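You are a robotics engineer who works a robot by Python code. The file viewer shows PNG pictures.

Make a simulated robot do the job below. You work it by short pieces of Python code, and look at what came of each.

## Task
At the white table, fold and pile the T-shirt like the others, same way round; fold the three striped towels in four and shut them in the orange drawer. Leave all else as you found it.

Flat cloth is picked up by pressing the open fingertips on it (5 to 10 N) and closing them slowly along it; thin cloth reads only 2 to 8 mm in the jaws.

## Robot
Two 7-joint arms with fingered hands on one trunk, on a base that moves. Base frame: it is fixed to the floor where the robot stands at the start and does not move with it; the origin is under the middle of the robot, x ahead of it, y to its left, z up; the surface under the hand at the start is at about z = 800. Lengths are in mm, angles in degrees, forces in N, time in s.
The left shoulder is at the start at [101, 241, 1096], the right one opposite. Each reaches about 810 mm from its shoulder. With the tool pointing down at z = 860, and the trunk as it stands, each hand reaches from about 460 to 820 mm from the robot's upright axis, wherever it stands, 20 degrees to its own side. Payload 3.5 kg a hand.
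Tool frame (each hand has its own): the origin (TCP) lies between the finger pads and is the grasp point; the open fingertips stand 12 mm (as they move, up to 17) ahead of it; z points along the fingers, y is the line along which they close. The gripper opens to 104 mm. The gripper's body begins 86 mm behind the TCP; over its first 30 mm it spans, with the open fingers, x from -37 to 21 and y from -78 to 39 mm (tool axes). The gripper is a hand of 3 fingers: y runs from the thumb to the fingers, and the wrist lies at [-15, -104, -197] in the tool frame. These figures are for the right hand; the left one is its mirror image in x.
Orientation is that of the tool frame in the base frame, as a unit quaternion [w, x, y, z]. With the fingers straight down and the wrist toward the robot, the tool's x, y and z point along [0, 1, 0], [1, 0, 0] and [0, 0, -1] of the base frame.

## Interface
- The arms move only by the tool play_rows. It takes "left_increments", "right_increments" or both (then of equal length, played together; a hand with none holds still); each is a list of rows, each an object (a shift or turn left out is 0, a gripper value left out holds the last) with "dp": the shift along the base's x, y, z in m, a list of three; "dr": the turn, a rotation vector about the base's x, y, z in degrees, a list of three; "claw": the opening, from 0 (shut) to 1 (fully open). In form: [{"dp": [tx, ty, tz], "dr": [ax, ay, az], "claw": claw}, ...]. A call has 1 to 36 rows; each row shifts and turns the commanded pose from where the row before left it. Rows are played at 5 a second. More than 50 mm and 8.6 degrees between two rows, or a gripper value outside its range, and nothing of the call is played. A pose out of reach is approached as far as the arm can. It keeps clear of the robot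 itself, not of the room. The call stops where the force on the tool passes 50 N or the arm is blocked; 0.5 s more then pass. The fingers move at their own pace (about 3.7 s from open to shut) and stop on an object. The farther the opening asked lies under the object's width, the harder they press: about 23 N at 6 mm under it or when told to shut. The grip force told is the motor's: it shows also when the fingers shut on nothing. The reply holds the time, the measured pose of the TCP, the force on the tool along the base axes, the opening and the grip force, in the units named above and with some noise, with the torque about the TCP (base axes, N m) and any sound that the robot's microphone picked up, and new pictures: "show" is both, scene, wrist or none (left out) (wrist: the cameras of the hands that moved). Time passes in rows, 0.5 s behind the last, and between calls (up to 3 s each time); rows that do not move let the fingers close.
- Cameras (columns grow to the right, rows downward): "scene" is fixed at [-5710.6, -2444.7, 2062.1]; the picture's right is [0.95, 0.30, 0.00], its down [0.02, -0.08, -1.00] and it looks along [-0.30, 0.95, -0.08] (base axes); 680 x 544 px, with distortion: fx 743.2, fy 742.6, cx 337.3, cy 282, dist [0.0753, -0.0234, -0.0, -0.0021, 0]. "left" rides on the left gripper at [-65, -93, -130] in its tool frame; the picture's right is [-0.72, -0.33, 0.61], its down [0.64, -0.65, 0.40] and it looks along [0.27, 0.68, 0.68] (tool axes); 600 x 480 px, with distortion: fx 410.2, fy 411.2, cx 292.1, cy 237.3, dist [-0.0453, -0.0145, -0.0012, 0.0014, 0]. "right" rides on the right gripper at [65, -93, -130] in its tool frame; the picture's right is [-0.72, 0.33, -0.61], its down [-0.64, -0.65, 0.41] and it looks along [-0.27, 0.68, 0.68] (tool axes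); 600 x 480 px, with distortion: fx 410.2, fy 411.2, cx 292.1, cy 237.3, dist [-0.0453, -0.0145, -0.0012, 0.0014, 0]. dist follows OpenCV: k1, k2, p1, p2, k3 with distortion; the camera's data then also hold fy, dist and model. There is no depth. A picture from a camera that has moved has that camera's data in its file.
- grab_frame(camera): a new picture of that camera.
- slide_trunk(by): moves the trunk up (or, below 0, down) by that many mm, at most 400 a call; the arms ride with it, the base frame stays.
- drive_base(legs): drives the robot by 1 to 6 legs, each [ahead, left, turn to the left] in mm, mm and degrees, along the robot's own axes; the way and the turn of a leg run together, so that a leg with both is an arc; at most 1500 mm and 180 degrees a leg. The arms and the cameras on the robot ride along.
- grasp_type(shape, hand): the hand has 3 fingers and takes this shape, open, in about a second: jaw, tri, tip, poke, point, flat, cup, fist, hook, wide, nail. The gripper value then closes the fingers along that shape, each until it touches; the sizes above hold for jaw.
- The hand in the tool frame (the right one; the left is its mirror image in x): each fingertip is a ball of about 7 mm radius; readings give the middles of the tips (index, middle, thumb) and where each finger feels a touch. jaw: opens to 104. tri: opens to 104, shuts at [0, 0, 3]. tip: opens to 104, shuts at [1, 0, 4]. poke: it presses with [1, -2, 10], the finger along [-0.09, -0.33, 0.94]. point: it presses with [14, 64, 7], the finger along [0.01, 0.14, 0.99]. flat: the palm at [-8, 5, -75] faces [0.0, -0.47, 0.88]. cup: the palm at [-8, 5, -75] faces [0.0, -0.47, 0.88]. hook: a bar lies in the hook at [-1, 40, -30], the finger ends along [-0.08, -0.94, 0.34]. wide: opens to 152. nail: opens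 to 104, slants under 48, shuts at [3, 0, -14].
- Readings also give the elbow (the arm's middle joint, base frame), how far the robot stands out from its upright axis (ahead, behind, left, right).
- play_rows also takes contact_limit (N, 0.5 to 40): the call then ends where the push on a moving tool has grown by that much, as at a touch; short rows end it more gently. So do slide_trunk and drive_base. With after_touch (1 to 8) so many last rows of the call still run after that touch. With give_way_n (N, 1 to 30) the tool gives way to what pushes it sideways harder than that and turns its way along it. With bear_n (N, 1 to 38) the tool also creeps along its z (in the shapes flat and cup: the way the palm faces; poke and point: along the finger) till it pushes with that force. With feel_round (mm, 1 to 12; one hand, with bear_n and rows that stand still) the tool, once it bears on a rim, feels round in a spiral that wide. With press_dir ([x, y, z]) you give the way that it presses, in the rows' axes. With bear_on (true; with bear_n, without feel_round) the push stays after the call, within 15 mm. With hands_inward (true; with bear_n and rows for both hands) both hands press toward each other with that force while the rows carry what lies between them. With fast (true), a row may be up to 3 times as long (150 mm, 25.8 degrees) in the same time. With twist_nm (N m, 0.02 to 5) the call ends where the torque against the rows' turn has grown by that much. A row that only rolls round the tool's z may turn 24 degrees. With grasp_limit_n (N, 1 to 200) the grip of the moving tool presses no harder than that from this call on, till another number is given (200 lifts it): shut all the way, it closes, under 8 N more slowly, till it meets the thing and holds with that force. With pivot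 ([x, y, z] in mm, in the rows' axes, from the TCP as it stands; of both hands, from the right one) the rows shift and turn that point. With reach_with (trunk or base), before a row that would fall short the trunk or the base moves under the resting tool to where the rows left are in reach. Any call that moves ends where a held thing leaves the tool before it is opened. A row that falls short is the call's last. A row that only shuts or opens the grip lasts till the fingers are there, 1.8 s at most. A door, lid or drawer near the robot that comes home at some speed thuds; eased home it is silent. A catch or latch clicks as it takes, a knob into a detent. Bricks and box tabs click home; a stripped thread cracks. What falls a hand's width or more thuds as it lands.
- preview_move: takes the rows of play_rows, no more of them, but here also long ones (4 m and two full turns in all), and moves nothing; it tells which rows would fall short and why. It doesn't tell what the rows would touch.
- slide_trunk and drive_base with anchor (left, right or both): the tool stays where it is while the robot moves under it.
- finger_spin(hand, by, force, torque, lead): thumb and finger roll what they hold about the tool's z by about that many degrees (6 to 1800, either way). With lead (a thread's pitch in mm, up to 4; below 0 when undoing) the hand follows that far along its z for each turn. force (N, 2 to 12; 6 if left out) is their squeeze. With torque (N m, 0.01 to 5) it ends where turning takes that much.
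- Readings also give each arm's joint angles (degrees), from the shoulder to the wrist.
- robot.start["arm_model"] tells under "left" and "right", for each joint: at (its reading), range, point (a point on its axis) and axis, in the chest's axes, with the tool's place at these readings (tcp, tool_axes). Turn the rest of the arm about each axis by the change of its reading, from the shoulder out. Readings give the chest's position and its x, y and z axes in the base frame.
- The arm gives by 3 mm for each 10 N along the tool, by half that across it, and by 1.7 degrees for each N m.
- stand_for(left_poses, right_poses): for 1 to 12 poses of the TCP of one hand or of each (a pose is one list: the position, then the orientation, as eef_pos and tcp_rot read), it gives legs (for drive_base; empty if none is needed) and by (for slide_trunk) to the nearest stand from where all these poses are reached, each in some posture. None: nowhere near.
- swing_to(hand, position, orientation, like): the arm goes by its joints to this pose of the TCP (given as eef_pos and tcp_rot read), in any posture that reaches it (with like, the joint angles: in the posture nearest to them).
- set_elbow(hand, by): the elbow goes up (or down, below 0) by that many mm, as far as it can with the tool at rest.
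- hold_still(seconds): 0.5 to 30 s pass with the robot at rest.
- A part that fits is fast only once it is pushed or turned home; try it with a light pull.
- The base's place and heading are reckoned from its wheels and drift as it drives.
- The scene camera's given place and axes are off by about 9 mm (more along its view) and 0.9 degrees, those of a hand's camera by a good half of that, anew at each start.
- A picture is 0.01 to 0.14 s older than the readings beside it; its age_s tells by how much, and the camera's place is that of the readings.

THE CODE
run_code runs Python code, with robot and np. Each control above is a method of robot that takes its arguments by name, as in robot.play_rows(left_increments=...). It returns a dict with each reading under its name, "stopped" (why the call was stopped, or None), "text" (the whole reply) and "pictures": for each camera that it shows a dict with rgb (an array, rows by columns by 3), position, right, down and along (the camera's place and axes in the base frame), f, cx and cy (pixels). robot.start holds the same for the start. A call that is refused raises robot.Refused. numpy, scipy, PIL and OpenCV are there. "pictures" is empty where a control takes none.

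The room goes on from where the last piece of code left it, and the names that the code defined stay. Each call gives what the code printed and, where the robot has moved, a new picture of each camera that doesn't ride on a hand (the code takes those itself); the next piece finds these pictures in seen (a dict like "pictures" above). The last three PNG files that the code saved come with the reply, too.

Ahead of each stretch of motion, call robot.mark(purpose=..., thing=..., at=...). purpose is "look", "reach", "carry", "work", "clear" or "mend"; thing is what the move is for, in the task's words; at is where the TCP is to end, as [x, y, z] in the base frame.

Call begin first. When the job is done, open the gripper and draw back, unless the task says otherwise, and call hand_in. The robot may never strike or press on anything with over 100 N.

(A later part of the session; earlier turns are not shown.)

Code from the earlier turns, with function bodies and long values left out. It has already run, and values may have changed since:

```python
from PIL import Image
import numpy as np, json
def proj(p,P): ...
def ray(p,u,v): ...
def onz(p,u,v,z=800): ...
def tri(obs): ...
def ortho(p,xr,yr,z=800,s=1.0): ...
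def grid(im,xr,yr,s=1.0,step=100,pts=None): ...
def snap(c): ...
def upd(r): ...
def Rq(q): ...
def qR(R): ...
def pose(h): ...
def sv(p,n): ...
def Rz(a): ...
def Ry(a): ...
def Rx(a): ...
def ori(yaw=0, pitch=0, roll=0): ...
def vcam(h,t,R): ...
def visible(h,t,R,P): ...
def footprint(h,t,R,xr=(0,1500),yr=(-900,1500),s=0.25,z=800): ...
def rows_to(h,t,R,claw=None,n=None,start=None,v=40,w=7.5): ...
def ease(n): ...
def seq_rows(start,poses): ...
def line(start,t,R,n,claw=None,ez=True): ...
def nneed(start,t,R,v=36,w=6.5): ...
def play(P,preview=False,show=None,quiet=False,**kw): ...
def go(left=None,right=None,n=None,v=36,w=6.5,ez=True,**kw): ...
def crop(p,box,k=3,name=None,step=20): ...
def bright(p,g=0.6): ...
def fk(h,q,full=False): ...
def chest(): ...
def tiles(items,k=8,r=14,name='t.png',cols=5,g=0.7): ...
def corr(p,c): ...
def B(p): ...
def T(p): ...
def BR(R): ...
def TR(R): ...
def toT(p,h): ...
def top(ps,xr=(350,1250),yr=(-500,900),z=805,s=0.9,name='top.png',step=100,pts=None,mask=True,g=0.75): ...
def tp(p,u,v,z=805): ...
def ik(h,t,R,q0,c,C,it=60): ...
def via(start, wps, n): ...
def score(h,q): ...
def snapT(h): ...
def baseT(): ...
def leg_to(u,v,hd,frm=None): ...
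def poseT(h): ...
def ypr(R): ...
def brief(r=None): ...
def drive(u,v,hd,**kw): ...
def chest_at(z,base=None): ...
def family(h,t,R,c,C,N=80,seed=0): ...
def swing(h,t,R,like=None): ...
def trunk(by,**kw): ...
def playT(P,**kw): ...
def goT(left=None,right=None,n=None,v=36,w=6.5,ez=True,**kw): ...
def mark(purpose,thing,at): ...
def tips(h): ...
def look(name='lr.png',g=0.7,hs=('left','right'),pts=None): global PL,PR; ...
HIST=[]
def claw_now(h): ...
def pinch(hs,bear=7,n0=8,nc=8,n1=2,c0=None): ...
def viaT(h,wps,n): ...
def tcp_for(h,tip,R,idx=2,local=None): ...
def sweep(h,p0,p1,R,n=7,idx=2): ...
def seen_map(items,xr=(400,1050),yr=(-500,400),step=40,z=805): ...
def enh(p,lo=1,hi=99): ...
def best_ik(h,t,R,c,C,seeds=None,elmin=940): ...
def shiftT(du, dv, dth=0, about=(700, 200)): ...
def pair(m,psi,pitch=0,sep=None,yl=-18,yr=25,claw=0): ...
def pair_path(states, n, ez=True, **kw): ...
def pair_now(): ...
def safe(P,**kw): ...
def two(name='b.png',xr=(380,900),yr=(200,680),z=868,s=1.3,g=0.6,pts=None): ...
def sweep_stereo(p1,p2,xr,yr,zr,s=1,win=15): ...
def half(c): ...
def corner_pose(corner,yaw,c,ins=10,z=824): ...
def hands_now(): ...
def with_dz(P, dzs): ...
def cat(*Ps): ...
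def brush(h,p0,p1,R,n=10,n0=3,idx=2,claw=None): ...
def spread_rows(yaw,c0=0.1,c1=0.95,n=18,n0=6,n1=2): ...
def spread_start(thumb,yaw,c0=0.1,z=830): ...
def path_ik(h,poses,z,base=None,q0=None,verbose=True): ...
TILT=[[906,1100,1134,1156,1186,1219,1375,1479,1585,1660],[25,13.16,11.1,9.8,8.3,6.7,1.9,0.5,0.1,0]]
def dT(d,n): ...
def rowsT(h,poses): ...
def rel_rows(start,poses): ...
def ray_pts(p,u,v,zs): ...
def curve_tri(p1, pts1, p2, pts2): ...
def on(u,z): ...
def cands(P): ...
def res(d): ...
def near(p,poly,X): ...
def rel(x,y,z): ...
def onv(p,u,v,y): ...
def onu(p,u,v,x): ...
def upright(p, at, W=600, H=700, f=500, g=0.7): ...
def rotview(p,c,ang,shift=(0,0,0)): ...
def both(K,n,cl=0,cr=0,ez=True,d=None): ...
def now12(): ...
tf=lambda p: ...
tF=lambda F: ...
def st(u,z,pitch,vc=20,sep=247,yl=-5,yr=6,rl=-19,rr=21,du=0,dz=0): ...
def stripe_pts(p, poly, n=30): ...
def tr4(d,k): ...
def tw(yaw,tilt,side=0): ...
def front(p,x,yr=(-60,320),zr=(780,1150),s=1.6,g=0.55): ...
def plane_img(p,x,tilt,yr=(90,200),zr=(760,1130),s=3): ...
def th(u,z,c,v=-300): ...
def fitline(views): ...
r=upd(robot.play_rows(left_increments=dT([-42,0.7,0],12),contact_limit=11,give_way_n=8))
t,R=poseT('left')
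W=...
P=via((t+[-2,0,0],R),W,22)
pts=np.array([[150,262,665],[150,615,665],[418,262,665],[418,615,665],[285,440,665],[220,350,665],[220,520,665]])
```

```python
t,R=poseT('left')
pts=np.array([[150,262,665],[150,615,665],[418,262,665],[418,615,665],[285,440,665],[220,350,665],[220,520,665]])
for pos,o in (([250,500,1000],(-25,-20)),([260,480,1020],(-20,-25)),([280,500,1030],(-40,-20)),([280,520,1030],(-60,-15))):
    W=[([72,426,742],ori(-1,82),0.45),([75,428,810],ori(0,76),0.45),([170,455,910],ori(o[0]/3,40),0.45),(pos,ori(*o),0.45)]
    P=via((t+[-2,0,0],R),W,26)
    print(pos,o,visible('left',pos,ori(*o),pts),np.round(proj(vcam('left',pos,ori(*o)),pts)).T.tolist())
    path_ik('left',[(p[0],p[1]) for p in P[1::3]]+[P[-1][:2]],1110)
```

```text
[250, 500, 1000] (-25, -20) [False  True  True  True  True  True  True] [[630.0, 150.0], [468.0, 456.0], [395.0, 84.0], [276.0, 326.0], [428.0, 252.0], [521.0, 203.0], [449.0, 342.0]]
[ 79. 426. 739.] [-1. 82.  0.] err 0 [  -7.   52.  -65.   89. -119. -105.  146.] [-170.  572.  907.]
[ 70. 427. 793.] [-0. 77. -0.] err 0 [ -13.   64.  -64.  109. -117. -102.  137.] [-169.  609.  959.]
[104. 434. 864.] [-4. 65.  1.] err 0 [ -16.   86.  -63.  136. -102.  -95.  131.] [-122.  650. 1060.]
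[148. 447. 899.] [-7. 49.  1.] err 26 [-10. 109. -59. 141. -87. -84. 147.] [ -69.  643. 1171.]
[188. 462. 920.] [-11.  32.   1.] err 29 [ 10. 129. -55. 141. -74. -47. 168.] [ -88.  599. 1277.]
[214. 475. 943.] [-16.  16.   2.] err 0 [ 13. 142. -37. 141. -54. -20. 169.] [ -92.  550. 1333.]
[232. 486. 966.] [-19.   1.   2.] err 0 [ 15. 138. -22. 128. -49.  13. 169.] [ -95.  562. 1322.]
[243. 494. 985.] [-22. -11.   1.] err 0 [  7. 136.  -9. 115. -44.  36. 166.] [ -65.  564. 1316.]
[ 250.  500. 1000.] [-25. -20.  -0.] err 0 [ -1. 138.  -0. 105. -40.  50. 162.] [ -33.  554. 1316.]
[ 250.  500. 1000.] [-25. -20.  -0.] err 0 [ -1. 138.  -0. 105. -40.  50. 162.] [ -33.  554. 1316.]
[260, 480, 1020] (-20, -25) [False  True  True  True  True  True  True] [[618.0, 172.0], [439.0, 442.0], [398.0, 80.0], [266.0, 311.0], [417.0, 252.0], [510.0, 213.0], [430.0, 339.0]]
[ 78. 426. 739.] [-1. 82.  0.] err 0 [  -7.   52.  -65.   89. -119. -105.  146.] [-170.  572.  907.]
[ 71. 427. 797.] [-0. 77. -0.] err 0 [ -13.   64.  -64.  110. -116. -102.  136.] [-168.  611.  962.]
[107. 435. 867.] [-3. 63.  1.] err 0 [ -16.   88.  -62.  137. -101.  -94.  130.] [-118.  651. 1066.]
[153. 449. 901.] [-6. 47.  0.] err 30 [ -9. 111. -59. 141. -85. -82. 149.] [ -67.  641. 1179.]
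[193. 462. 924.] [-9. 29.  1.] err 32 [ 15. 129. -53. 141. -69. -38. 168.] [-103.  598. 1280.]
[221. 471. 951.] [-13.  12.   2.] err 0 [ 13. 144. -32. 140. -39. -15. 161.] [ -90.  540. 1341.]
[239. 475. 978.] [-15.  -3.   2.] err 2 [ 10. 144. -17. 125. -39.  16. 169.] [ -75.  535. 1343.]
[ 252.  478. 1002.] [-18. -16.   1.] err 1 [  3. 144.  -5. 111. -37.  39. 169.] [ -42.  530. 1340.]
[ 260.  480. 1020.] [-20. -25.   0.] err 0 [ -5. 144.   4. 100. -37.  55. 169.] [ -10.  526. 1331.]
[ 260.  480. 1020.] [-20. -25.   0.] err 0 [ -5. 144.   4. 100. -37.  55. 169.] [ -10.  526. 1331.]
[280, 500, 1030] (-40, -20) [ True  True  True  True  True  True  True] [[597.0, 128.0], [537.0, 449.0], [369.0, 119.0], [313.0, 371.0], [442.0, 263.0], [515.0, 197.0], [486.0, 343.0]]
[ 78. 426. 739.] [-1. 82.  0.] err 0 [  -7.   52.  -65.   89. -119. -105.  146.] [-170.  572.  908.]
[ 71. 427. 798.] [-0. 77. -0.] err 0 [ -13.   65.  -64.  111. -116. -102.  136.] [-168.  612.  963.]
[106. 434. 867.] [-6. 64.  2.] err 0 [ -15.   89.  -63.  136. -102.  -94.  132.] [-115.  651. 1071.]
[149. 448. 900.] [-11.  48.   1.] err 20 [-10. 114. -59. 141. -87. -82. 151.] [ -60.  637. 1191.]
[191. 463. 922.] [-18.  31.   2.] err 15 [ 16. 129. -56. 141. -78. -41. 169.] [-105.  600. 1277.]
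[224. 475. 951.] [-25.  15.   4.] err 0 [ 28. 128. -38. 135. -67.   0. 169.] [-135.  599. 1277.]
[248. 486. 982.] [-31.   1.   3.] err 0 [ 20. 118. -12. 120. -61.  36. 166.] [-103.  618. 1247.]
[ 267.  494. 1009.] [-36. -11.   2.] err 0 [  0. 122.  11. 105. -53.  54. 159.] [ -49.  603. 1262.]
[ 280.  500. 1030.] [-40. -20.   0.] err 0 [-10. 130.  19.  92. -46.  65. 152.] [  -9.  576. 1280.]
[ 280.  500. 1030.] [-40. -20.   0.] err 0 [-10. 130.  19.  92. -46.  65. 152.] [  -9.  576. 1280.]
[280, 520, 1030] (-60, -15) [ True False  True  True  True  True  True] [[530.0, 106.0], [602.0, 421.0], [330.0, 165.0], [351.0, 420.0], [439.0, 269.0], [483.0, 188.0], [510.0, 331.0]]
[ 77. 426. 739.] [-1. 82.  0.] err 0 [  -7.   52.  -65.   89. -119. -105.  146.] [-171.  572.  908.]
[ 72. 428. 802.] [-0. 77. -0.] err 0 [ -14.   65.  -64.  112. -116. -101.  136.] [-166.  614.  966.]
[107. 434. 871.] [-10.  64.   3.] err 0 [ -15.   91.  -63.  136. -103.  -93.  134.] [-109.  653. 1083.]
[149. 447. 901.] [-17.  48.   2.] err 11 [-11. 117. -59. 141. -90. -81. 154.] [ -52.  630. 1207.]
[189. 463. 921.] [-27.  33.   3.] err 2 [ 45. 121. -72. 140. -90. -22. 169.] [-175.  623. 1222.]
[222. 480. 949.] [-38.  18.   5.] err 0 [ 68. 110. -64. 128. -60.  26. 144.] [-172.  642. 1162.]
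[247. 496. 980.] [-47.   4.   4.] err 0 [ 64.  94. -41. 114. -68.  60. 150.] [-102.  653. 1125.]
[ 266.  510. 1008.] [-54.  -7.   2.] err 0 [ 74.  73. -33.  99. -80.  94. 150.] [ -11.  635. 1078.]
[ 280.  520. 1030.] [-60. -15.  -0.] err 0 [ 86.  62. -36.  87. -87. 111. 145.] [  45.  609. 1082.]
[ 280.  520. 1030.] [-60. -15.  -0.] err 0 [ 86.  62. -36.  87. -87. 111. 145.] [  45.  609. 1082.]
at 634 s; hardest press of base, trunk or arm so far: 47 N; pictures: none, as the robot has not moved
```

```python
print(TILT)
def lay_poses(p0,yaw,zf=668,L=118,pe=-30):
    d=Rz(yaw).apply([1,0,0]);p0=np.array([p0[0],p0[1],0.])
    return [(p0+[0,0,zf+240],ori(yaw,5)),(p0+[0,0,zf+180],ori(yaw,3)),(p0+[0,0,zf+120],ori(yaw,0)),(p0+d*L*.4+[0,0,zf+85],ori(yaw,pe*.35)),(p0+d*L*.75+[0,0,zf+45],ori(yaw,pe*.7)),(p0+d*L+[0,0,zf+15],ori(yaw,pe))]
for base in ((-300,200,15),(-260,220,10),(-280,150,22)):
  for z in (1110,1020):
    print('=====',base,z)
    print('R yaw0');path_ik('right',lay_poses((175,345),0),z,base=np.array(base,float))
    print('R yaw90');path_ik('right',lay_poses((350,285),90),z,base=np.array(base,float))
```

```text
[[906, 1100, 1134, 1156, 1186, 1219, 1375, 1479, 1585, 1660], [25, 13.16, 11.1, 9.8, 8.3, 6.7, 1.9, 0.5, 0.1, 0]]
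===== (-300, 200, 15) 1110
R yaw0
[175. 345. 908.] [0. 5. 0.] err 0 [  96.    6.  -86.  108.   44. -112.  106.] [ 151.   69. 1071.]
[175. 345. 848.] [0. 3. 0.] err 0 [  90.    7.  -91.  106.   40. -106.  108.] [ 147.   64. 1040.]
[175. 345. 788.] [ 0. -0.  0.] err 0 [ 85.   7. -95. 101.  36. -99. 108.] [ 140.   60. 1011.]
[222. 345. 753.] [  0. -11.   0.] err 0 [ 83.   8. -92.  84.  45. -86.  95.] [ 139.   53. 1005.]
[264. 345. 713.] [  0. -21.   0.] err 0 [ 81.   3. -89.  59.  56. -75.  76.] [129.  79. 995.]
[293. 345. 683.] [  0. -30.   0.] err 5 [ 80. -16. -83.  11.  67. -66.  45.] [  86.  166. 1002.]
R yaw90
[350. 285. 908.] [90.  5.  0.] err 0 [ 89.  22. -62.  59.  96. -71. -45.] [ 157.  -18. 1049.]
[350. 285. 848.] [90.  3.  0.] err 0 [ 84.  20. -64.  56.  94. -67. -49.] [ 152.  -10. 1025.]
[350. 285. 788.] [90. -0.  0.] err 0 [ 81.  16. -66.  49.  92. -64. -54.] [ 145.    8. 1005.]
[350. 332. 753.] [ 90. -10.   0.] err 5 [ 86.  -8. -70.  11.  89. -64. -64.] [ 119.  133. 1033.]
[350. 374. 713.] [ 90. -21.   0.] err 46 [ 84.  -6. -87.  28.  88. -58. -44.] [  92.  167. 1018.]
[350. 403. 683.] [ 90. -30.   0.] err 82 [  84.  -10. -100.   28.   91.  -55.  -37.] [  74.  182. 1004.]
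===== (-300, 200, 15) 1020
R yaw0
[175. 345. 908.] [0. 5. 0.] err 0 [ 124.    6.  -88.  111.   69. -108.  115.] [ 172.   76. 1099.]
[175. 345. 848.] [0. 3. 0.] err 0 [ 118.    6.  -94.  113.   64. -104.  119.] [ 180.   78. 1066.]
[175. 345. 788.] [ 0. -0.  0.] err 0 [ 112.    6.  -99.  111.   59. -100.  120.] [ 184.   78. 1031.]
[222. 345. 753.] [  0. -11.   0.] err 0 [108.  10. -99.  98.  63. -88. 105.] [ 189.   55. 1009.]
[264. 345. 713.] [  0. -21.   0.] err 0 [103.  10. -98.  80.  70. -80.  88.] [187.  58. 982.]
[293. 345. 683.] [  0. -30.   0.] err 0 [ 98.   4. -96.  58.  79. -77.  71.] [178.  84. 960.]
R yaw90
[350. 285. 908.] [90.  5.  0.] err 0 [ 99.  25. -56.  70.  95. -80. -33.] [192. -27. 987.]
[350. 285. 848.] [90.  3.  0.] err 0 [ 94.  26. -59.  72.  92. -76. -35.] [187. -31. 959.]
[350. 285. 788.] [90. -0.  0.] err 0 [ 90.  25. -62.  70.  89. -72. -37.] [183. -26. 936.]
[350. 332. 753.] [ 90. -10.   0.] err 0 [ 94.  10. -69.  53.  83. -74. -37.] [182.  54. 948.]
[350. 374. 713.] [ 90. -21.   0.] err 6 [ 98. -16. -73.  11.  81. -73. -51.] [134. 179. 973.]
[350. 403. 683.] [ 90. -30.   0.] err 57 [ 94. -12. -82.  25.  77. -73. -37.] [117. 197. 960.]
===== (-260, 220, 10) 1110
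R yaw0
[175. 345. 908.] [0. 5. 0.] err 0 [ 102.    1.  -91.  112.   51. -110.  115.] [ 174.   77. 1101.]
[175. 345. 848.] [0. 3. 0.] err 0 [  96.    1.  -98.  110.   46. -104.  117.] [ 172.   75. 1068.]
[175. 345. 788.] [ 0. -0.  0.] err 0 [  91.    1. -103.  105.   42.  -98.  117.] [ 167.   72. 1037.]
[222. 345. 753.] [  0. -11.   0.] err 0 [  88.    4. -100.   90.   49.  -84.  103.] [ 168.   57. 1027.]
[264. 345. 713.] [  0. -21.   0.] err 0 [ 85.   1. -98.  68.  60. -73.  84.] [ 159.   71. 1009.]
[293. 345. 683.] [  0. -30.   0.] err 0 [ 81.  -9. -94.  36.  71. -69.  60.] [136. 122. 996.]
R yaw90
[350. 285. 908.] [90.  5.  0.] err 0 [ 87.  21. -64.  69.  95. -70. -40.] [ 175.  -35. 1042.]
[350. 285. 848.] [90.  3.  0.] err 0 [ 83.  20. -66.  66.  92. -66. -43.] [ 169.  -29. 1017.]
[350. 285. 788.] [90. -0.  0.] err 0 [ 79.  17. -69.  60.  90. -63. -47.] [163. -13. 997.]
[350. 332. 753.] [ 90. -10.   0.] err 0 [ 83.  -1. -74.  37.  85. -65. -49.] [ 156.   84. 1011.]
[350. 374. 713.] [ 90. -21.   0.] err 34 [ 83. -20. -82.   5.  87. -62. -57.] [ 134.  136. 1008.]
[350. 403. 683.] [ 90. -30.   0.] err 92 [ 80. -20. -92.   5.  86. -61. -49.] [129. 138. 998.]
===== (-260, 220, 10) 1020
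R yaw0
[175. 345. 908.] [0. 5. 0.] err 0 [ 124.   -0.  -85.  115.   71. -110.  120.] [ 192.   87. 1101.]
[175. 345. 848.] [0. 3. 0.] err 0 [ 118.   -1.  -92.  116.   66. -107.  123.] [ 200.   89. 1067.]
[175. 345. 788.] [ 0. -0.  0.] err 0 [ 112.   -0.  -99.  115.   60. -102.  124.] [ 204.   89. 1033.]
[222. 345. 753.] [  0. -11.   0.] err 0 [108.   5. -99. 103.  63. -90. 110.] [ 212.   59. 1010.]
[264. 345. 713.] [  0. -21.   0.] err 0 [103.   6. -99.  86.  69. -81.  93.] [211.  55. 983.]
[293. 345. 683.] [  0. -30.   0.] err 0 [ 99.   3. -97.  67.  77. -78.  77.] [204.  73. 960.]
R yaw90
[350. 285. 908.] [90.  5.  0.] err 0 [ 99.  23. -58.  79.  95. -79. -28.] [211. -40. 982.]
[350. 285. 848.] [90.  3.  0.] err 0 [ 93.  24. -61.  80.  92. -75. -30.] [206. -44. 954.]
[350. 285. 788.] [90. -0.  0.] err 0 [ 89.  23. -64.  79.  88. -72. -32.] [201. -40. 931.]
[350. 332. 753.] [ 90. -10.   0.] err 0 [ 92.   9. -71.  64.  82. -74. -30.] [206.  37. 941.]
[350. 374. 713.] [ 90. -21.   0.] err 0 [ 95. -11. -77.  35.  79. -75. -37.] [180. 137. 954.]
[350. 403. 683.] [ 90. -30.   0.] err 24 [ 96. -20. -90.  23.  85. -70. -38.] [154. 181. 956.]
===== (-280, 150, 22) 1110
R yaw0
[175. 345. 908.] [0. 5. 0.] err 0 [ 103.    5.  -93.  106.   54. -109.  118.] [ 183.   82. 1108.]
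[175. 345. 848.] [0. 3. 0.] err 0 [  98.    5.  -98.  104.   49. -104.  120.] [ 182.   80. 1076.]
[175. 345. 788.] [ 0. -0.  0.] err 0 [  92.    5. -102.   99.   45.  -98.  120.] [ 178.   78. 1044.]
[222. 345. 753.] [  0. -11.   0.] err 0 [  89.    9. -100.   86.   51.  -84.  106.] [ 182.   59. 1032.]
[264. 345. 713.] [  0. -21.   0.] err 0 [ 85.   6. -97.  64.  62. -73.  87.] [ 172.   69. 1013.]
[293. 345. 683.] [  0. -30.   0.] err 0 [ 82.  -5. -92.  30.  73. -68.  61.] [141. 119. 998.]
R yaw90
[350. 285. 908.] [90.  5.  0.] err 0 [ 86.  30. -62.  72.  92. -68. -34.] [ 199.  -54. 1040.]
[350. 285. 848.] [90.  3.  0.] err 0 [ 81.  28. -64.  69.  90. -64. -37.] [ 193.  -49. 1016.]
[350. 285. 788.] [90. -0.  0.] err 0 [ 78.  25. -66.  64.  88. -61. -41.] [186. -34. 996.]
[350. 332. 753.] [ 90. -10.   0.] err 0 [ 82.   6. -72.  37.  84. -63. -44.] [ 172.   67. 1010.]
[350. 374. 713.] [ 90. -21.   0.] err 37 [ 84. -15. -80.   5.  87. -61. -53.] [ 144.  122. 1009.]
[350. 403. 683.] [ 90. -30.   0.] err 78 [ 81. -18. -90.   5.  87. -60. -46.] [ 130.  137. 1001.]
===== (-280, 150, 22) 1020
R yaw0
[175. 345. 908.] [0. 5. 0.] err 0 [ 125.    4.  -88.  110.   72. -112.  121.] [ 201.   92. 1101.]
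[175. 345. 848.] [0. 3. 0.] err 0 [ 119.    4.  -94.  111.   67. -108.  125.] [ 208.   94. 1067.]
[175. 345. 788.] [ 0. -0.  0.] err 0 [ 112.    5.  -99.  110.   62. -103.  126.] [ 213.   94. 1033.]
[222. 345. 753.] [  0. -11.   0.] err 0 [108.  11. -99.  99.  64. -91. 112.] [ 225.   62. 1010.]
[264. 345. 713.] [  0. -21.   0.] err 0 [103.  12. -98.  83.  70. -82.  96.] [225.  54. 983.]
[293. 345. 683.] [  0. -30.   0.] err 0 [ 99.  10. -96.  65.  78. -78.  80.] [218.  68. 961.]
R yaw90
[350. 285. 908.] [90.  5.  0.] err 0 [ 97.  32. -56.  82.  92. -78. -23.] [233. -54. 979.]
[350. 285. 848.] [90.  3.  0.] err 0 [ 91.  33. -58.  83.  89. -73. -24.] [228. -58. 952.]
[350. 285. 788.] [90. -0.  0.] err 0 [ 87.  32. -61.  81.  85. -70. -26.] [223. -54. 930.]
[350. 332. 753.] [ 90. -10.   0.] err 0 [ 91.  17. -68.  65.  80. -74. -26.] [223.  26. 939.]
[350. 374. 713.] [ 90. -21.   0.] err 0 [ 95.  -4. -73.  32.  77. -75. -35.] [188. 130. 954.]
[350. 403. 683.] [ 90. -30.   0.] err 32 [ 96. -20. -80.   6.  79. -72. -43.] [167. 160. 949.]
at 634 s; hardest press of base, trunk or arm so far: 47 N; pictures: none, as the robot has not moved
```

```python
t,R=poseT('left')
pts=np.array([[150,262,665],[150,615,665],[418,262,665],[418,615,665],[285,440,665],[220,350,665],[220,520,665]])
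for pos,o in (([350,350,1080],(-45,-8)),([350,330,1060],(-50,0))):
    W=[([72,426,742],ori(-1,82),0.45),([80,428,812],ori(0,78),0.45),([250,410,900],ori(o[0]/4,55),0.45),(pos,ori(*o),0.45)]
    P=via((t+[-2,0,0],R),W,28)
    q=path_ik('left',[(p[0],p[1]) for p in P[1::3]]+[P[-1][:2]],1110)
    b0=baseT()
    for b1 in ((-270,250,10),(-270,290,5)):
        p1=Rz(b1[2]).apply(np.array(pos)-[b0[0],b0[1],90])+[b1[0],b1[1],0];R1=Rz(b1[2])*ori(*o)
        print(p1.round(),visible('left',p1,R1,pts),np.round(proj(vcam('left',p1,R1),pts)).T.tolist())
```

```text
[ 80. 426. 738.] [-1. 82.  0.] err 0 [  -7.   52.  -65.   89. -119. -105.  146.] [-170.  571.  907.]
[ 70. 428. 789.] [-0. 79. -0.] err 0 [ -12.   62.  -64.  106. -118. -103.  138.] [-170.  605.  951.]
[122. 426. 857.] [-5. 71.  1.] err 0 [ -11.   79.  -61.  129. -106.  -93.  132.] [-132.  642. 1026.]
[205. 417. 889.] [-9. 61.  1.] err 0 [ -1.  91. -52. 139. -83. -73. 133.] [-100.  652. 1082.]
[281. 404. 911.] [-17.  48.   3.] err 0 [ 11.  93. -36. 138. -52. -43. 123.] [ -89.  653. 1103.]
[326. 390. 946.] [-26.  33.   5.] err 0 [ 25.  79. -19. 132.  33. -31.  44.] [ -72.  645. 1049.]
[345. 377. 987.] [-32.  19.   5.] err 0 [ 61.  67. -33. 121.  69. -58.  13.] [   2.  623. 1037.]
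[ 351.  365. 1028.] [-38.   7.   3.] err 0 [ 80.  55. -38. 107.  78. -82.   5.] [  70.  588. 1055.]
[ 351.  355. 1062.] [-42.  -3.   1.] err 0 [ 93.  46. -43.  94.  83. -96.  -0.] [ 113.  553. 1087.]
[ 350.  350. 1080.] [-45.  -8.  -0.] err 0 [  98.   41.  -45.   87.   84. -103.   -3.] [ 131.  533. 1108.]
[241. 584. 990.] [False  True  True  True  True  True  True] [[652.0, 94.0], [560.0, 437.0], [413.0, 91.0], [325.0, 335.0], [472.0, 229.0], [557.0, 163.0], [512.0, 314.0]]
[268. 578. 990.] [False  True  True  True  True  True  True] [[651.0, 91.0], [598.0, 448.0], [409.0, 104.0], [340.0, 358.0], [483.0, 238.0], [564.0, 166.0], [534.0, 323.0]]
[ 81. 426. 738.] [-1. 82.  1.] err 0 [  -7.   52.  -64.   89. -119. -105.  146.] [-169.  571.  906.]
[ 68. 428. 785.] [-0. 79. -0.] err 0 [ -12.   61.  -64.  105. -118. -103.  139.] [-171.  602.  948.]
[116. 427. 853.] [-5. 72.  2.] err 0 [ -12.   78.  -61.  127. -107.  -94.  133.] [-135.  640. 1021.]
[195. 419. 887.] [-10.  62.   1.] err 0 [ -2.  91. -53. 138. -87. -75. 134.] [-101.  652. 1082.]
[272. 405. 907.] [-17.  51.   2.] err 0 [  9.  94. -39. 137. -61. -47. 130.] [ -90.  653. 1105.]
[318. 388. 938.] [-28.  37.   5.] err 0 [ 16.  84. -17. 132.  14. -22.  62.] [ -83.  650. 1067.]
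[340. 369. 975.] [-35.  24.   5.] err 0 [ 57.  73. -36. 123.  69. -44.  12.] [ -22.  634. 1046.]
[ 348.  352. 1012.] [-42.  13.   3.] err 0 [ 75.  60. -40. 112.  81. -69.   1.] [  46.  603. 1048.]
[ 350.  337. 1044.] [-47.   4.   1.] err 0 [ 87.  50. -43. 100.  86. -85.  -3.] [  94.  570. 1071.]
[ 350.  330. 1060.] [-50.  -0.   0.] err 0 [ 93.  45. -45.  94.  88. -91.  -5.] [ 115.  551. 1087.]
[245. 565. 970.] [False False  True  True  True  True  True] [[660.0, 124.0], [599.0, 507.0], [414.0, 140.0], [333.0, 394.0], [483.0, 274.0], [568.0, 201.0], [534.0, 366.0]]
[270. 558. 970.] [False False  True  True  True  True  True] [[659.0, 121.0], [642.0, 516.0], [411.0, 153.0], [349.0, 420.0], [496.0, 283.0], [575.0, 204.0], [560.0, 375.0]]
at 634 s; hardest press of base, trunk or arm so far: 47 N; pictures: none, as the robot has not moved
```

```python
mark('clear','orange drawer',[350,350,1080])
r=upd(robot.play_rows(left_increments=[dict(claw=0.45),{}]));brief(r);print(tips('left'))
t,R=poseT('left')
r=playT({'left':line((t,R),[72,426,741],ori(-1,82),4,0.45)},contact_limit=8);print(tips('left'))
look('lr.png',0.7,hs=('left',))
```

```text
left [116.2 426.2 738.3] ypr [-2.  83.8  2.4] F [-2.  -3.  -3.2] w 46.2 gf 0.2 q [-2, 50, -63, 87, -117, -101, 147] elb [-158.  564.  898.]
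right [ 399.6 -122.4  958.7] ypr [ 0.2 12.1  0.4] F [-0.5  0.1 -0.3] w 0.0 gf 23.1 q [79, 48, -56, 112, 42, -81, 53] elb [  90. -344. 1035.]
t 636.9 base [-211.3  109.6    0.2] trunk [-204.0, 550.0] chest [-135.9  106.6 1110. ] tilt 12.5 out [650.0, 240.0, 530.0, 520.0]
   left_mean force [-0.68, -3.22, -3.25]
   right_mean force [-0.33, 0.01, -0.3]
   left joints allow a turn about the tool's z of [290.0, -40.0]
   hardest press of base, trunk or arm so far 47 N
   stops so far 2
[[124.  419.7 768.4]
 [122.7 438.2 768.2]
 [116.1 426.  707.6]]
left [ 69.5 424.8 742.2] ypr [-1.7 81.9  0.7] F [-1.5 -2.7 -3.1] w 46.2 gf 0.0 q [-8, 53, -65, 90, -119, -105, 146] elb [-176.  573.  913.]
right [ 399.6 -122.4  958.7] ypr [ 0.2 12.1  0.4] F [-0.3  0.2 -0.2] w 0.0 gf 22.7 q [79, 48, -56, 112, 42, -81, 53] elb [  90. -344. 1035.]
t 639.1 base [-211.3  109.6    0.2] trunk [-204.0, 550.0] chest [-135.9  106.7 1110. ] tilt 12.5 out [650.0, 240.0, 540.0, 520.0]
   left joints allow a turn about the tool's z of [290.0, -40.0]
   hardest press of base, trunk or arm so far 47 N
   stops so far 2
[[ 78.1 418.2 772.1]
 [ 77.3 436.7 771.8]
 [ 68.4 424.5 711.6]]
at 639 s; hardest press of base, trunk or arm so far: 47 N; pictures: scene, lr.png
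```

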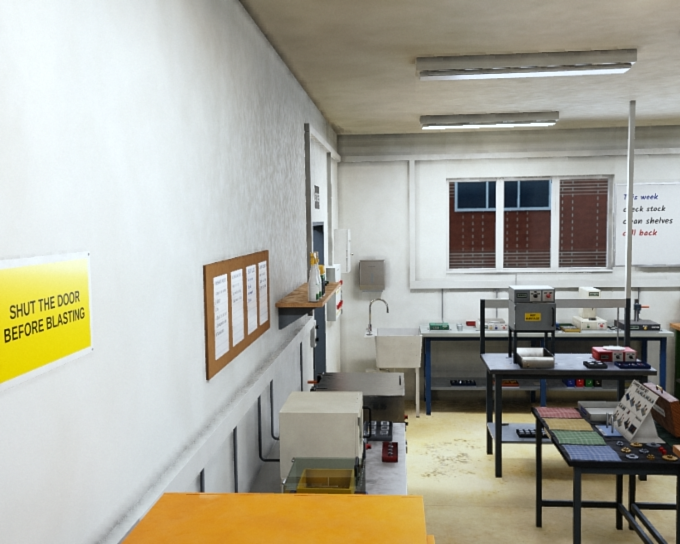

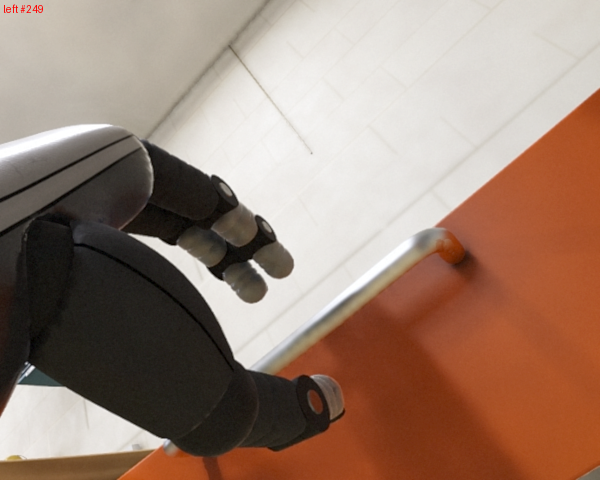

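```python
W=[([72,427,815],ori(-2,78),0.45),([240,410,910],ori(-22,55),0.6),([350,355,1080],ori(-45,-12),0.8)]
P=viaT('left',W,26)
path_ik('left',[(p[0],p[1]) for p in P[1::3]]+[P[-1][:2]],1110)
mark('clear','orange drawer',[350,355,1080])
r=safe({'left':P})
look('lr.png',0.7)
```

```text
[ 67. 426. 776.] [-2. 80.  0.] err 0 [ -11.   60.  -65.  102. -119. -104.  141.] [-171.  597.  941.]
[ 81. 427. 833.] [-6. 75.  2.] err 0 [ -14.   73.  -64.  120. -115.  -99.  135.] [-151.  632. 1001.]
[146. 421. 877.] [-15.  66.   2.] err 0 [  -8.   91.  -59.  134. -101.  -84.  139.] [-105.  652. 1083.]
[238. 410. 909.] [-22.  55.   0.] err 0 [  3. 102. -44. 135. -83. -56. 150.] [ -85.  650. 1143.]
[305. 397. 944.] [-29.  39.   3.] err 0 [ -1. 107. -13. 131. -52. -23. 141.] [ -65.  640. 1180.]
[339. 384. 984.] [-34.  23.   4.] err 0 [ -8. 126.   5. 121. -33.  -3. 143.] [ -21.  593. 1264.]
[ 350.  372. 1022.] [-39.   9.   3.] err 0 [-11. 138.  14. 108. -27.  20. 147.] [   4.  546. 1306.]
[ 351.  362. 1055.] [-42.  -3.   2.] err 0 [-15. 144.  24.  95. -29.  42. 152.] [  29.  519. 1315.]
[ 350.  355. 1080.] [-45. -12.   0.] err 0 [-24. 144.  40.  83. -39.  62. 159.] [  58.  513. 1297.]
[ 350.  355. 1080.] [-45. -12.   0.] err 0 [-24. 144.  40.  83. -39.  62. 159.] [  58.  513. 1297.]
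left [ 350.   355.4 1080.2] ypr [-45.  -11.8   0.1] F [-0.1  0.3  0. ] w 84.4 gf 0.0 q [-22, 147, 34, 82, -34, 60, 154] elb [  52.  499. 1307.]
right [ 399.4 -122.4  958.9] ypr [ 0.2 12.1  0.4] F [-0.5  0.5  0. ] w 0.0 gf 23.1 q [79, 48, -56, 112, 42, -81, 53] elb [  90. -344. 1035.]
t 644.8 base [-211.3  109.6    0.2] trunk [-204.0, 550.0] chest [-136.2  106.7 1110.1] tilt 12.5 out [650.0, 240.0, 470.0, 520.0]
   left joints allow a turn about the tool's z of [40.0, -10.0]
   hardest press of base, trunk or arm so far 47 N
   stops so far 2
at 646 s; hardest press of base, trunk or arm so far: 47 N; pictures: scene, lr.png
```

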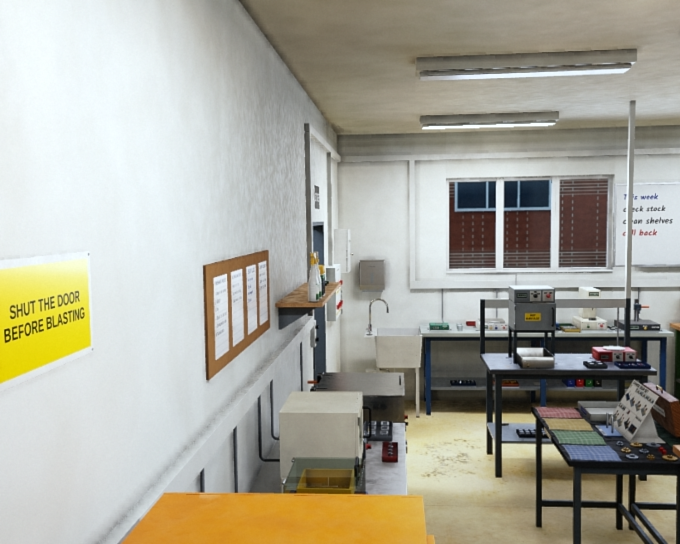

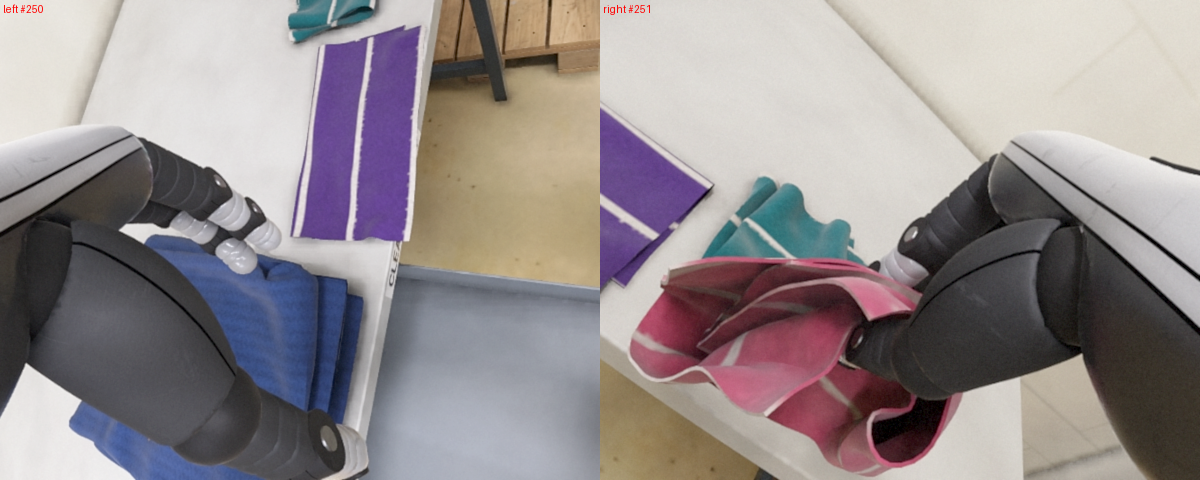

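```python
for base in ((-250,300,8),(-235,310,12)):
  for z in (1110,1040):
    print('=====',base,z)
    print('R yaw0');path_ik('right',lay_poses((175,345),0),z,base=np.array(base,float))
    print('R yaw90');path_ik('right',lay_poses((350,285),90),z,base=np.array(base,float))
top([PL],xr=(100,700),yr=(-250,700),z=805,s=1.0,name='top.png',step=50,mask=False)
```

```text
===== (-250, 300, 8) 1110
R yaw0
[175. 345. 908.] [0. 5. 0.] err 0 [ 104.   12.  -93.  128.   53. -110.  119.] [ 186.   84. 1110.]
[175. 345. 848.] [0. 3. 0.] err 0 [  98.   12. -100.  126.   46. -105.  120.] [ 185.   82. 1077.]
[175. 345. 788.] [ 0. -0.  0.] err 0 [  92.   12. -106.  121.   40.  -98.  120.] [ 180.   79. 1045.]
[222. 345. 753.] [  0. -11.   0.] err 0 [  91.   16. -104.  105.   48.  -83.  106.] [ 178.   61. 1039.]
[264. 345. 713.] [  0. -21.   0.] err 0 [  88.   14. -103.   85.   60.  -71.   88.] [ 175.   72. 1023.]
[293. 345. 683.] [  0. -30.   0.] err 0 [  84.    7. -101.   61.   73.  -67.   68.] [ 168.  105. 1005.]
R yaw90
[350. 285. 908.] [90.  5.  0.] err 0 [ 85.  31. -62.  77.  99. -72. -43.] [ 162.  -20. 1037.]
[350. 285. 848.] [90.  3.  0.] err 0 [ 80.  30. -65.  75.  96. -69. -46.] [ 157.  -15. 1013.]
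[350. 285. 788.] [90. -0.  0.] err 0 [ 77.  27. -68.  70.  93. -65. -50.] [153.  -2. 993.]
[350. 332. 753.] [ 90. -10.   0.] err 0 [ 80.  14. -75.  57.  85. -66. -45.] [166.  71. 997.]
[350. 374. 713.] [ 90. -21.   0.] err 0 [ 82.  -8. -79.  26.  82. -67. -52.] [ 148.  185. 1006.]
[350. 403. 683.] [ 90. -30.   0.] err 44 [ 81. -12. -90.  26.  81. -65. -43.] [ 117.  240. 1004.]
===== (-250, 300, 8) 1040
R yaw0
[175. 345. 908.] [0. 5. 0.] err 0 [ 121.   11.  -87.  130.   70. -110.  123.] [ 202.   93. 1110.]
[175. 345. 848.] [0. 3. 0.] err 0 [ 115.   10.  -95.  131.   62. -107.  125.] [ 208.   95. 1075.]
[175. 345. 788.] [ 0. -0.  0.] err 0 [ 109.   11. -102.  129.   54. -102.  126.] [ 211.   94. 1039.]
[222. 345. 753.] [  0. -11.   0.] err 0 [ 106.   17. -102.  116.   58.  -88.  111.] [ 211.   61. 1022.]
[264. 345. 713.] [  0. -21.   0.] err 0 [ 101.   17. -102.   98.   66.  -78.   94.] [ 209.   59. 1000.]
[293. 345. 683.] [  0. -30.   0.] err 0 [  97.   14. -101.   80.   76.  -74.   78.] [207.  77. 980.]
R yaw90
[350. 285. 908.] [90.  5.  0.] err 0 [ 94.  33. -57.  84.  99. -79. -34.] [189. -26. 989.]
[350. 285. 848.] [90.  3.  0.] err 0 [ 88.  33. -60.  85.  96. -75. -36.] [183. -28. 963.]
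[350. 285. 788.] [90. -0.  0.] err 0 [ 84.  32. -63.  84.  91. -72. -38.] [178. -23. 941.]
[350. 332. 753.] [ 90. -10.   0.] err 0 [ 87.  20. -71.  74.  83. -74. -33.] [196.  43. 945.]
[350. 374. 713.] [ 90. -21.   0.] err 0 [ 89.   4. -77.  56.  78. -76. -33.] [196. 124. 948.]
[350. 403. 683.] [ 90. -30.   0.] err 0 [ 90. -15. -81.  26.  76. -76. -42.] [164. 222. 958.]
===== (-235, 310, 12) 1110
R yaw0
[175. 345. 908.] [0. 5. 0.] err 0 [ 107.   16.  -96.  136.   58. -111.  127.] [ 216.  104. 1128.]
[175. 345. 848.] [0. 3. 0.] err 0 [ 101.   16. -104.  133.   48. -106.  129.] [ 216.  104. 1093.]
[175. 345. 788.] [ 0. -0.  0.] err 0 [  96.   16. -111.  128.   41. -100.  129.] [ 213.  101. 1060.]
[222. 345. 753.] [  0. -11.   0.] err 0 [  95.   22. -110.  114.   48.  -82.  114.] [ 212.   71. 1057.]
[264. 345. 713.] [  0. -21.   0.] err 0 [  92.   21. -109.   95.   60.  -70.   96.] [ 209.   73. 1042.]
[293. 345. 683.] [  0. -30.   0.] err 0 [  88.   17. -107.   75.   74.  -64.   77.] [ 205.   94. 1023.]
R yaw90
[350. 285. 908.] [90.  5.  0.] err 0 [ 82.  42. -60.  88.  99. -71. -39.] [ 177.  -34. 1033.]
[350. 285. 848.] [90.  3.  0.] err 0 [ 77.  41. -63.  86.  96. -67. -42.] [ 172.  -30. 1011.]
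[350. 285. 788.] [90. -0.  0.] err 0 [ 73.  38. -66.  82.  92. -63. -45.] [169. -19. 990.]
[350. 332. 753.] [ 90. -10.   0.] err 0 [ 77.  25. -74.  73.  82. -66. -37.] [189.  48. 990.]
[350. 374. 713.] [ 90. -21.   0.] err 0 [ 79.   9. -80.  53.  77. -68. -37.] [190. 135. 989.]
[350. 403. 683.] [ 90. -30.   0.] err 2 [ 80. -16. -81.  11.  77. -67. -51.] [ 147.  259. 1002.]
===== (-235, 310, 12) 1040
R yaw0
[175. 345. 908.] [0. 5. 0.] err 0 [ 124.   15.  -88.  138.   76. -111.  130.] [ 227.  112. 1125.]
[175. 345. 848.] [0. 3. 0.] err 0 [ 118.   14.  -97.  139.   66. -108.  134.] [ 236.  118. 1088.]
[175. 345. 788.] [ 0. -0.  0.] err 0 [ 111.   14. -105.  137.   57. -104.  135.] [ 241.  117. 1050.]
[222. 345. 753.] [  0. -11.   0.] err 0 [ 109.   23. -106.  124.   59.  -88.  118.] [ 240.   72. 1035.]
[264. 345. 713.] [  0. -21.   0.] err 0 [ 104.   25. -106.  108.   66.  -77.  101.] [ 238.   62. 1014.]
[293. 345. 683.] [  0. -30.   0.] err 0 [ 100.   23. -106.   91.   76.  -71.   85.] [238.  72. 995.]
R yaw90
[350. 285. 908.] [90.  5.  0.] err 0 [ 91.  43. -55.  95. 101. -78. -30.] [204. -36. 984.]
[350. 285. 848.] [90.  3.  0.] err 0 [ 85.  44. -57.  96.  97. -74. -32.] [197. -39. 961.]
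[350. 285. 788.] [90. -0.  0.] err 0 [ 80.  43. -61.  94.  92. -70. -35.] [192. -35. 940.]
[350. 332. 753.] [ 90. -10.   0.] err 0 [ 84.  30. -69.  87.  82. -74. -27.] [217.  29. 939.]
[350. 374. 713.] [ 90. -21.   0.] err 0 [ 86.  16. -76.  73.  76. -77. -25.] [226. 103. 937.]
[350. 403. 683.] [ 90. -30.   0.] err 0 [ 88.   2. -81.  54.  73. -79. -27.] [216. 177. 939.]
at 646 s; hardest press of base, trunk or arm so far: 47 N; pictures: top.png
```

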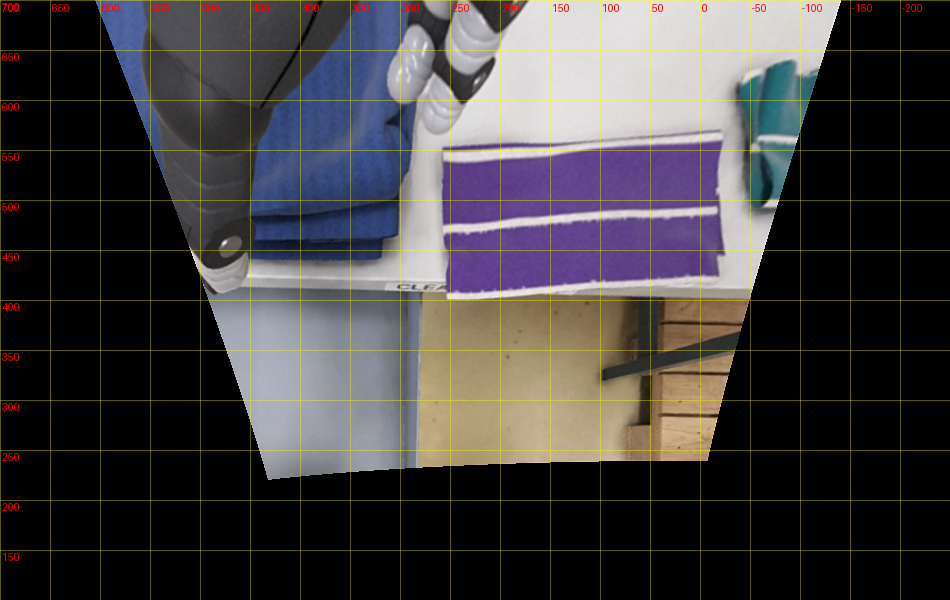

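```python
mark('carry','pink striped towel',[380,150,958])
r=drive(-255,295,8)
look('lr.png',0.7)
two('b.png',xr=(50,600),yr=(150,750),z=760,s=1.0)
```

```text
left [ 271.8  610.2 1080. ] ypr [-37.6 -11.7   0.1] F [-0.5  0.   0.3] w 84.4 gf 0.1 q [-22, 147, 34, 82, -34, 60, 154] elb [ -42.  716. 1307.]
right [381.4 142.9 958.6] ypr [ 7.5 12.1  0.5] F [-0.4  0.1 -0.1] w 0.0 gf 22.9 q [79, 48, -56, 112, 42, -81, 53] elb [ 102. -116. 1035.]
t 647.6 base [-257.2  290.6    7.1] trunk [-204.0, 550.0] chest [-179.   302.  1110.1] tilt 12.5 out [650.0, 240.0, 470.0, 530.0]
   hardest press of base, trunk or arm so far 47 N
   stops so far 2
at 649 s; hardest press of base, trunk or arm so far: 47 N; pictures: scene, lr.png, b.png
```

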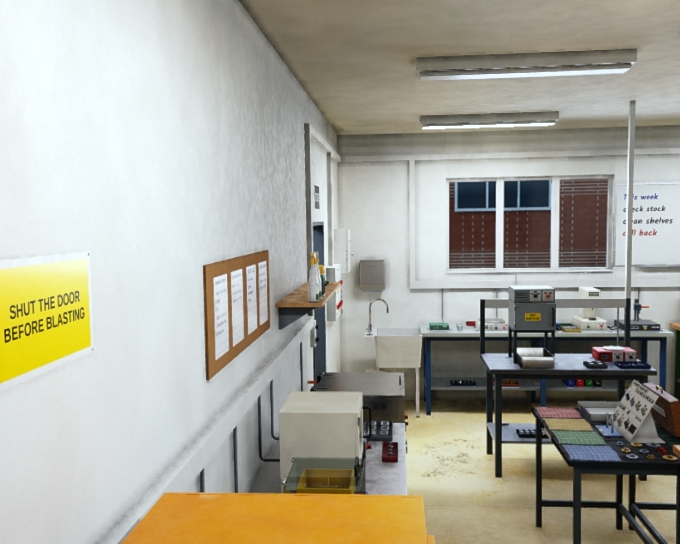

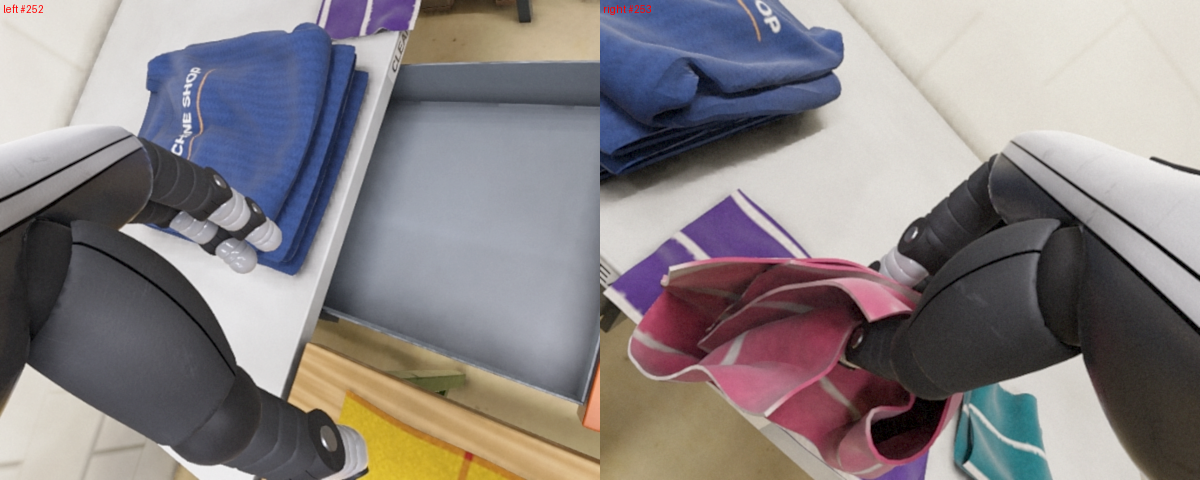

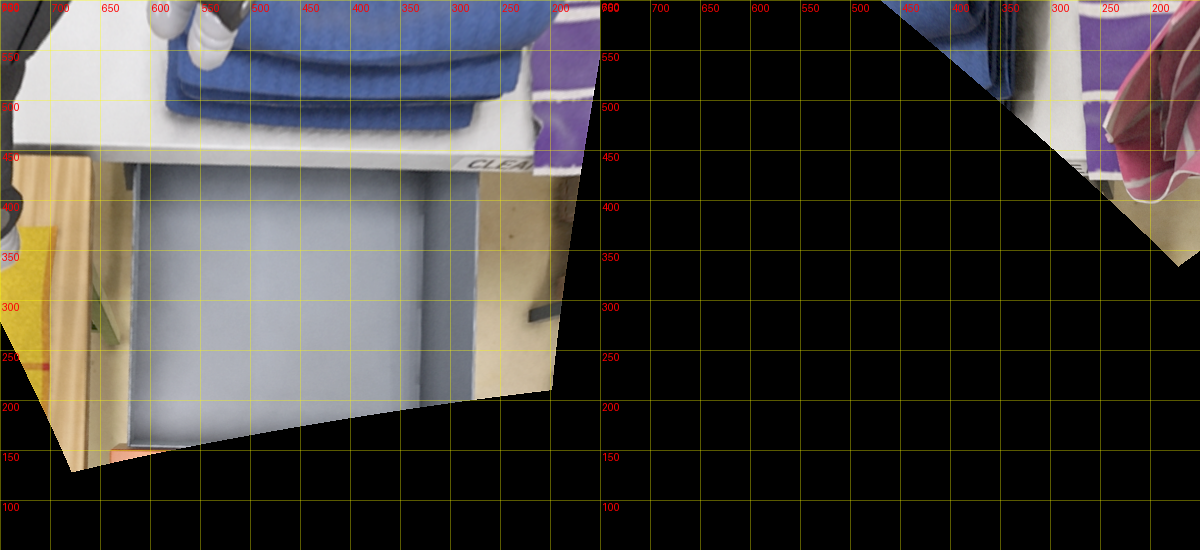

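```python
p1=HIST[250];p2=HIST[252]
print(np.round(p1['position']),np.round(p2['position']))
a=crop(bright(p2,0.7),(300,20,600,460),k=2);b=crop(bright(p1,0.7),(340,220,600,340),k=2)
I=Image.new('RGB',(a.width+b.width,a.height));I.paste(a,(0,0));I.paste(b,(a.width,0));I.save('c.png')
for z in (770,760,750,740,730):
    print(z,'top',onz(p2,420,65,z).round(),onz(p2,590,63,z).round(),'|',onz(p1,410,266,z).round(),onz(p1,590,285,z).round(),'| left',onz(p2,330,312,z).round(),onz(p2,581,404,z).round())
for z in (690,680,670,660,650):
    print(z,'bottom',onz(p2,410,101,z).round(),onz(p2,590,106,z).round(),'|',onz(p1,410,279,z).round(),onz(p1,590,299,z).round())
```

```text
[ 260.  353. 1220.] [ 182.  597. 1220.]
770 top [395. 281. 770.] [208. 287. 770.] | [407. 274. 770.] [238. 275. 770.] | left [419. 615. 770.] [156. 622. 770.]
760 top [400. 274. 760.] [209. 280. 760.] | [411. 272. 760.] [237. 274. 760.] | left [424. 615. 760.] [155. 623. 760.]
750 top [405. 267. 750.] [209. 273. 750.] | [414. 271. 750.] [237. 272. 750.] | left [429. 615. 750.] [155. 623. 750.]
740 top [410. 260. 740.] [210. 266. 740.] | [417. 269. 740.] [236. 270. 740.] | left [434. 616. 740.] [154. 624. 740.]
730 top [414. 253. 730.] [210. 259. 730.] | [420. 267. 730.] [236. 268. 730.] | left [440. 616. 730.] [154. 624. 730.]
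690 bottom [433. 286. 690.] [204. 291. 690.] | [431. 277. 690.] [233. 277. 690.]
680 bottom [438. 280. 680.] [204. 285. 680.] | [434. 276. 680.] [232. 275. 680.]
670 bottom [442. 274. 670.] [205. 279. 670.] | [437. 274. 670.] [232. 274. 670.]
660 bottom [447. 268. 660.] [205. 273. 660.] | [441. 273. 660.] [231. 272. 660.]
650 bottom [452. 262. 650.] [206. 267. 650.] | [444. 272. 650.] [231. 271. 650.]
at 649 s; hardest press of base, trunk or arm so far: 47 N; pictures: c.png
```

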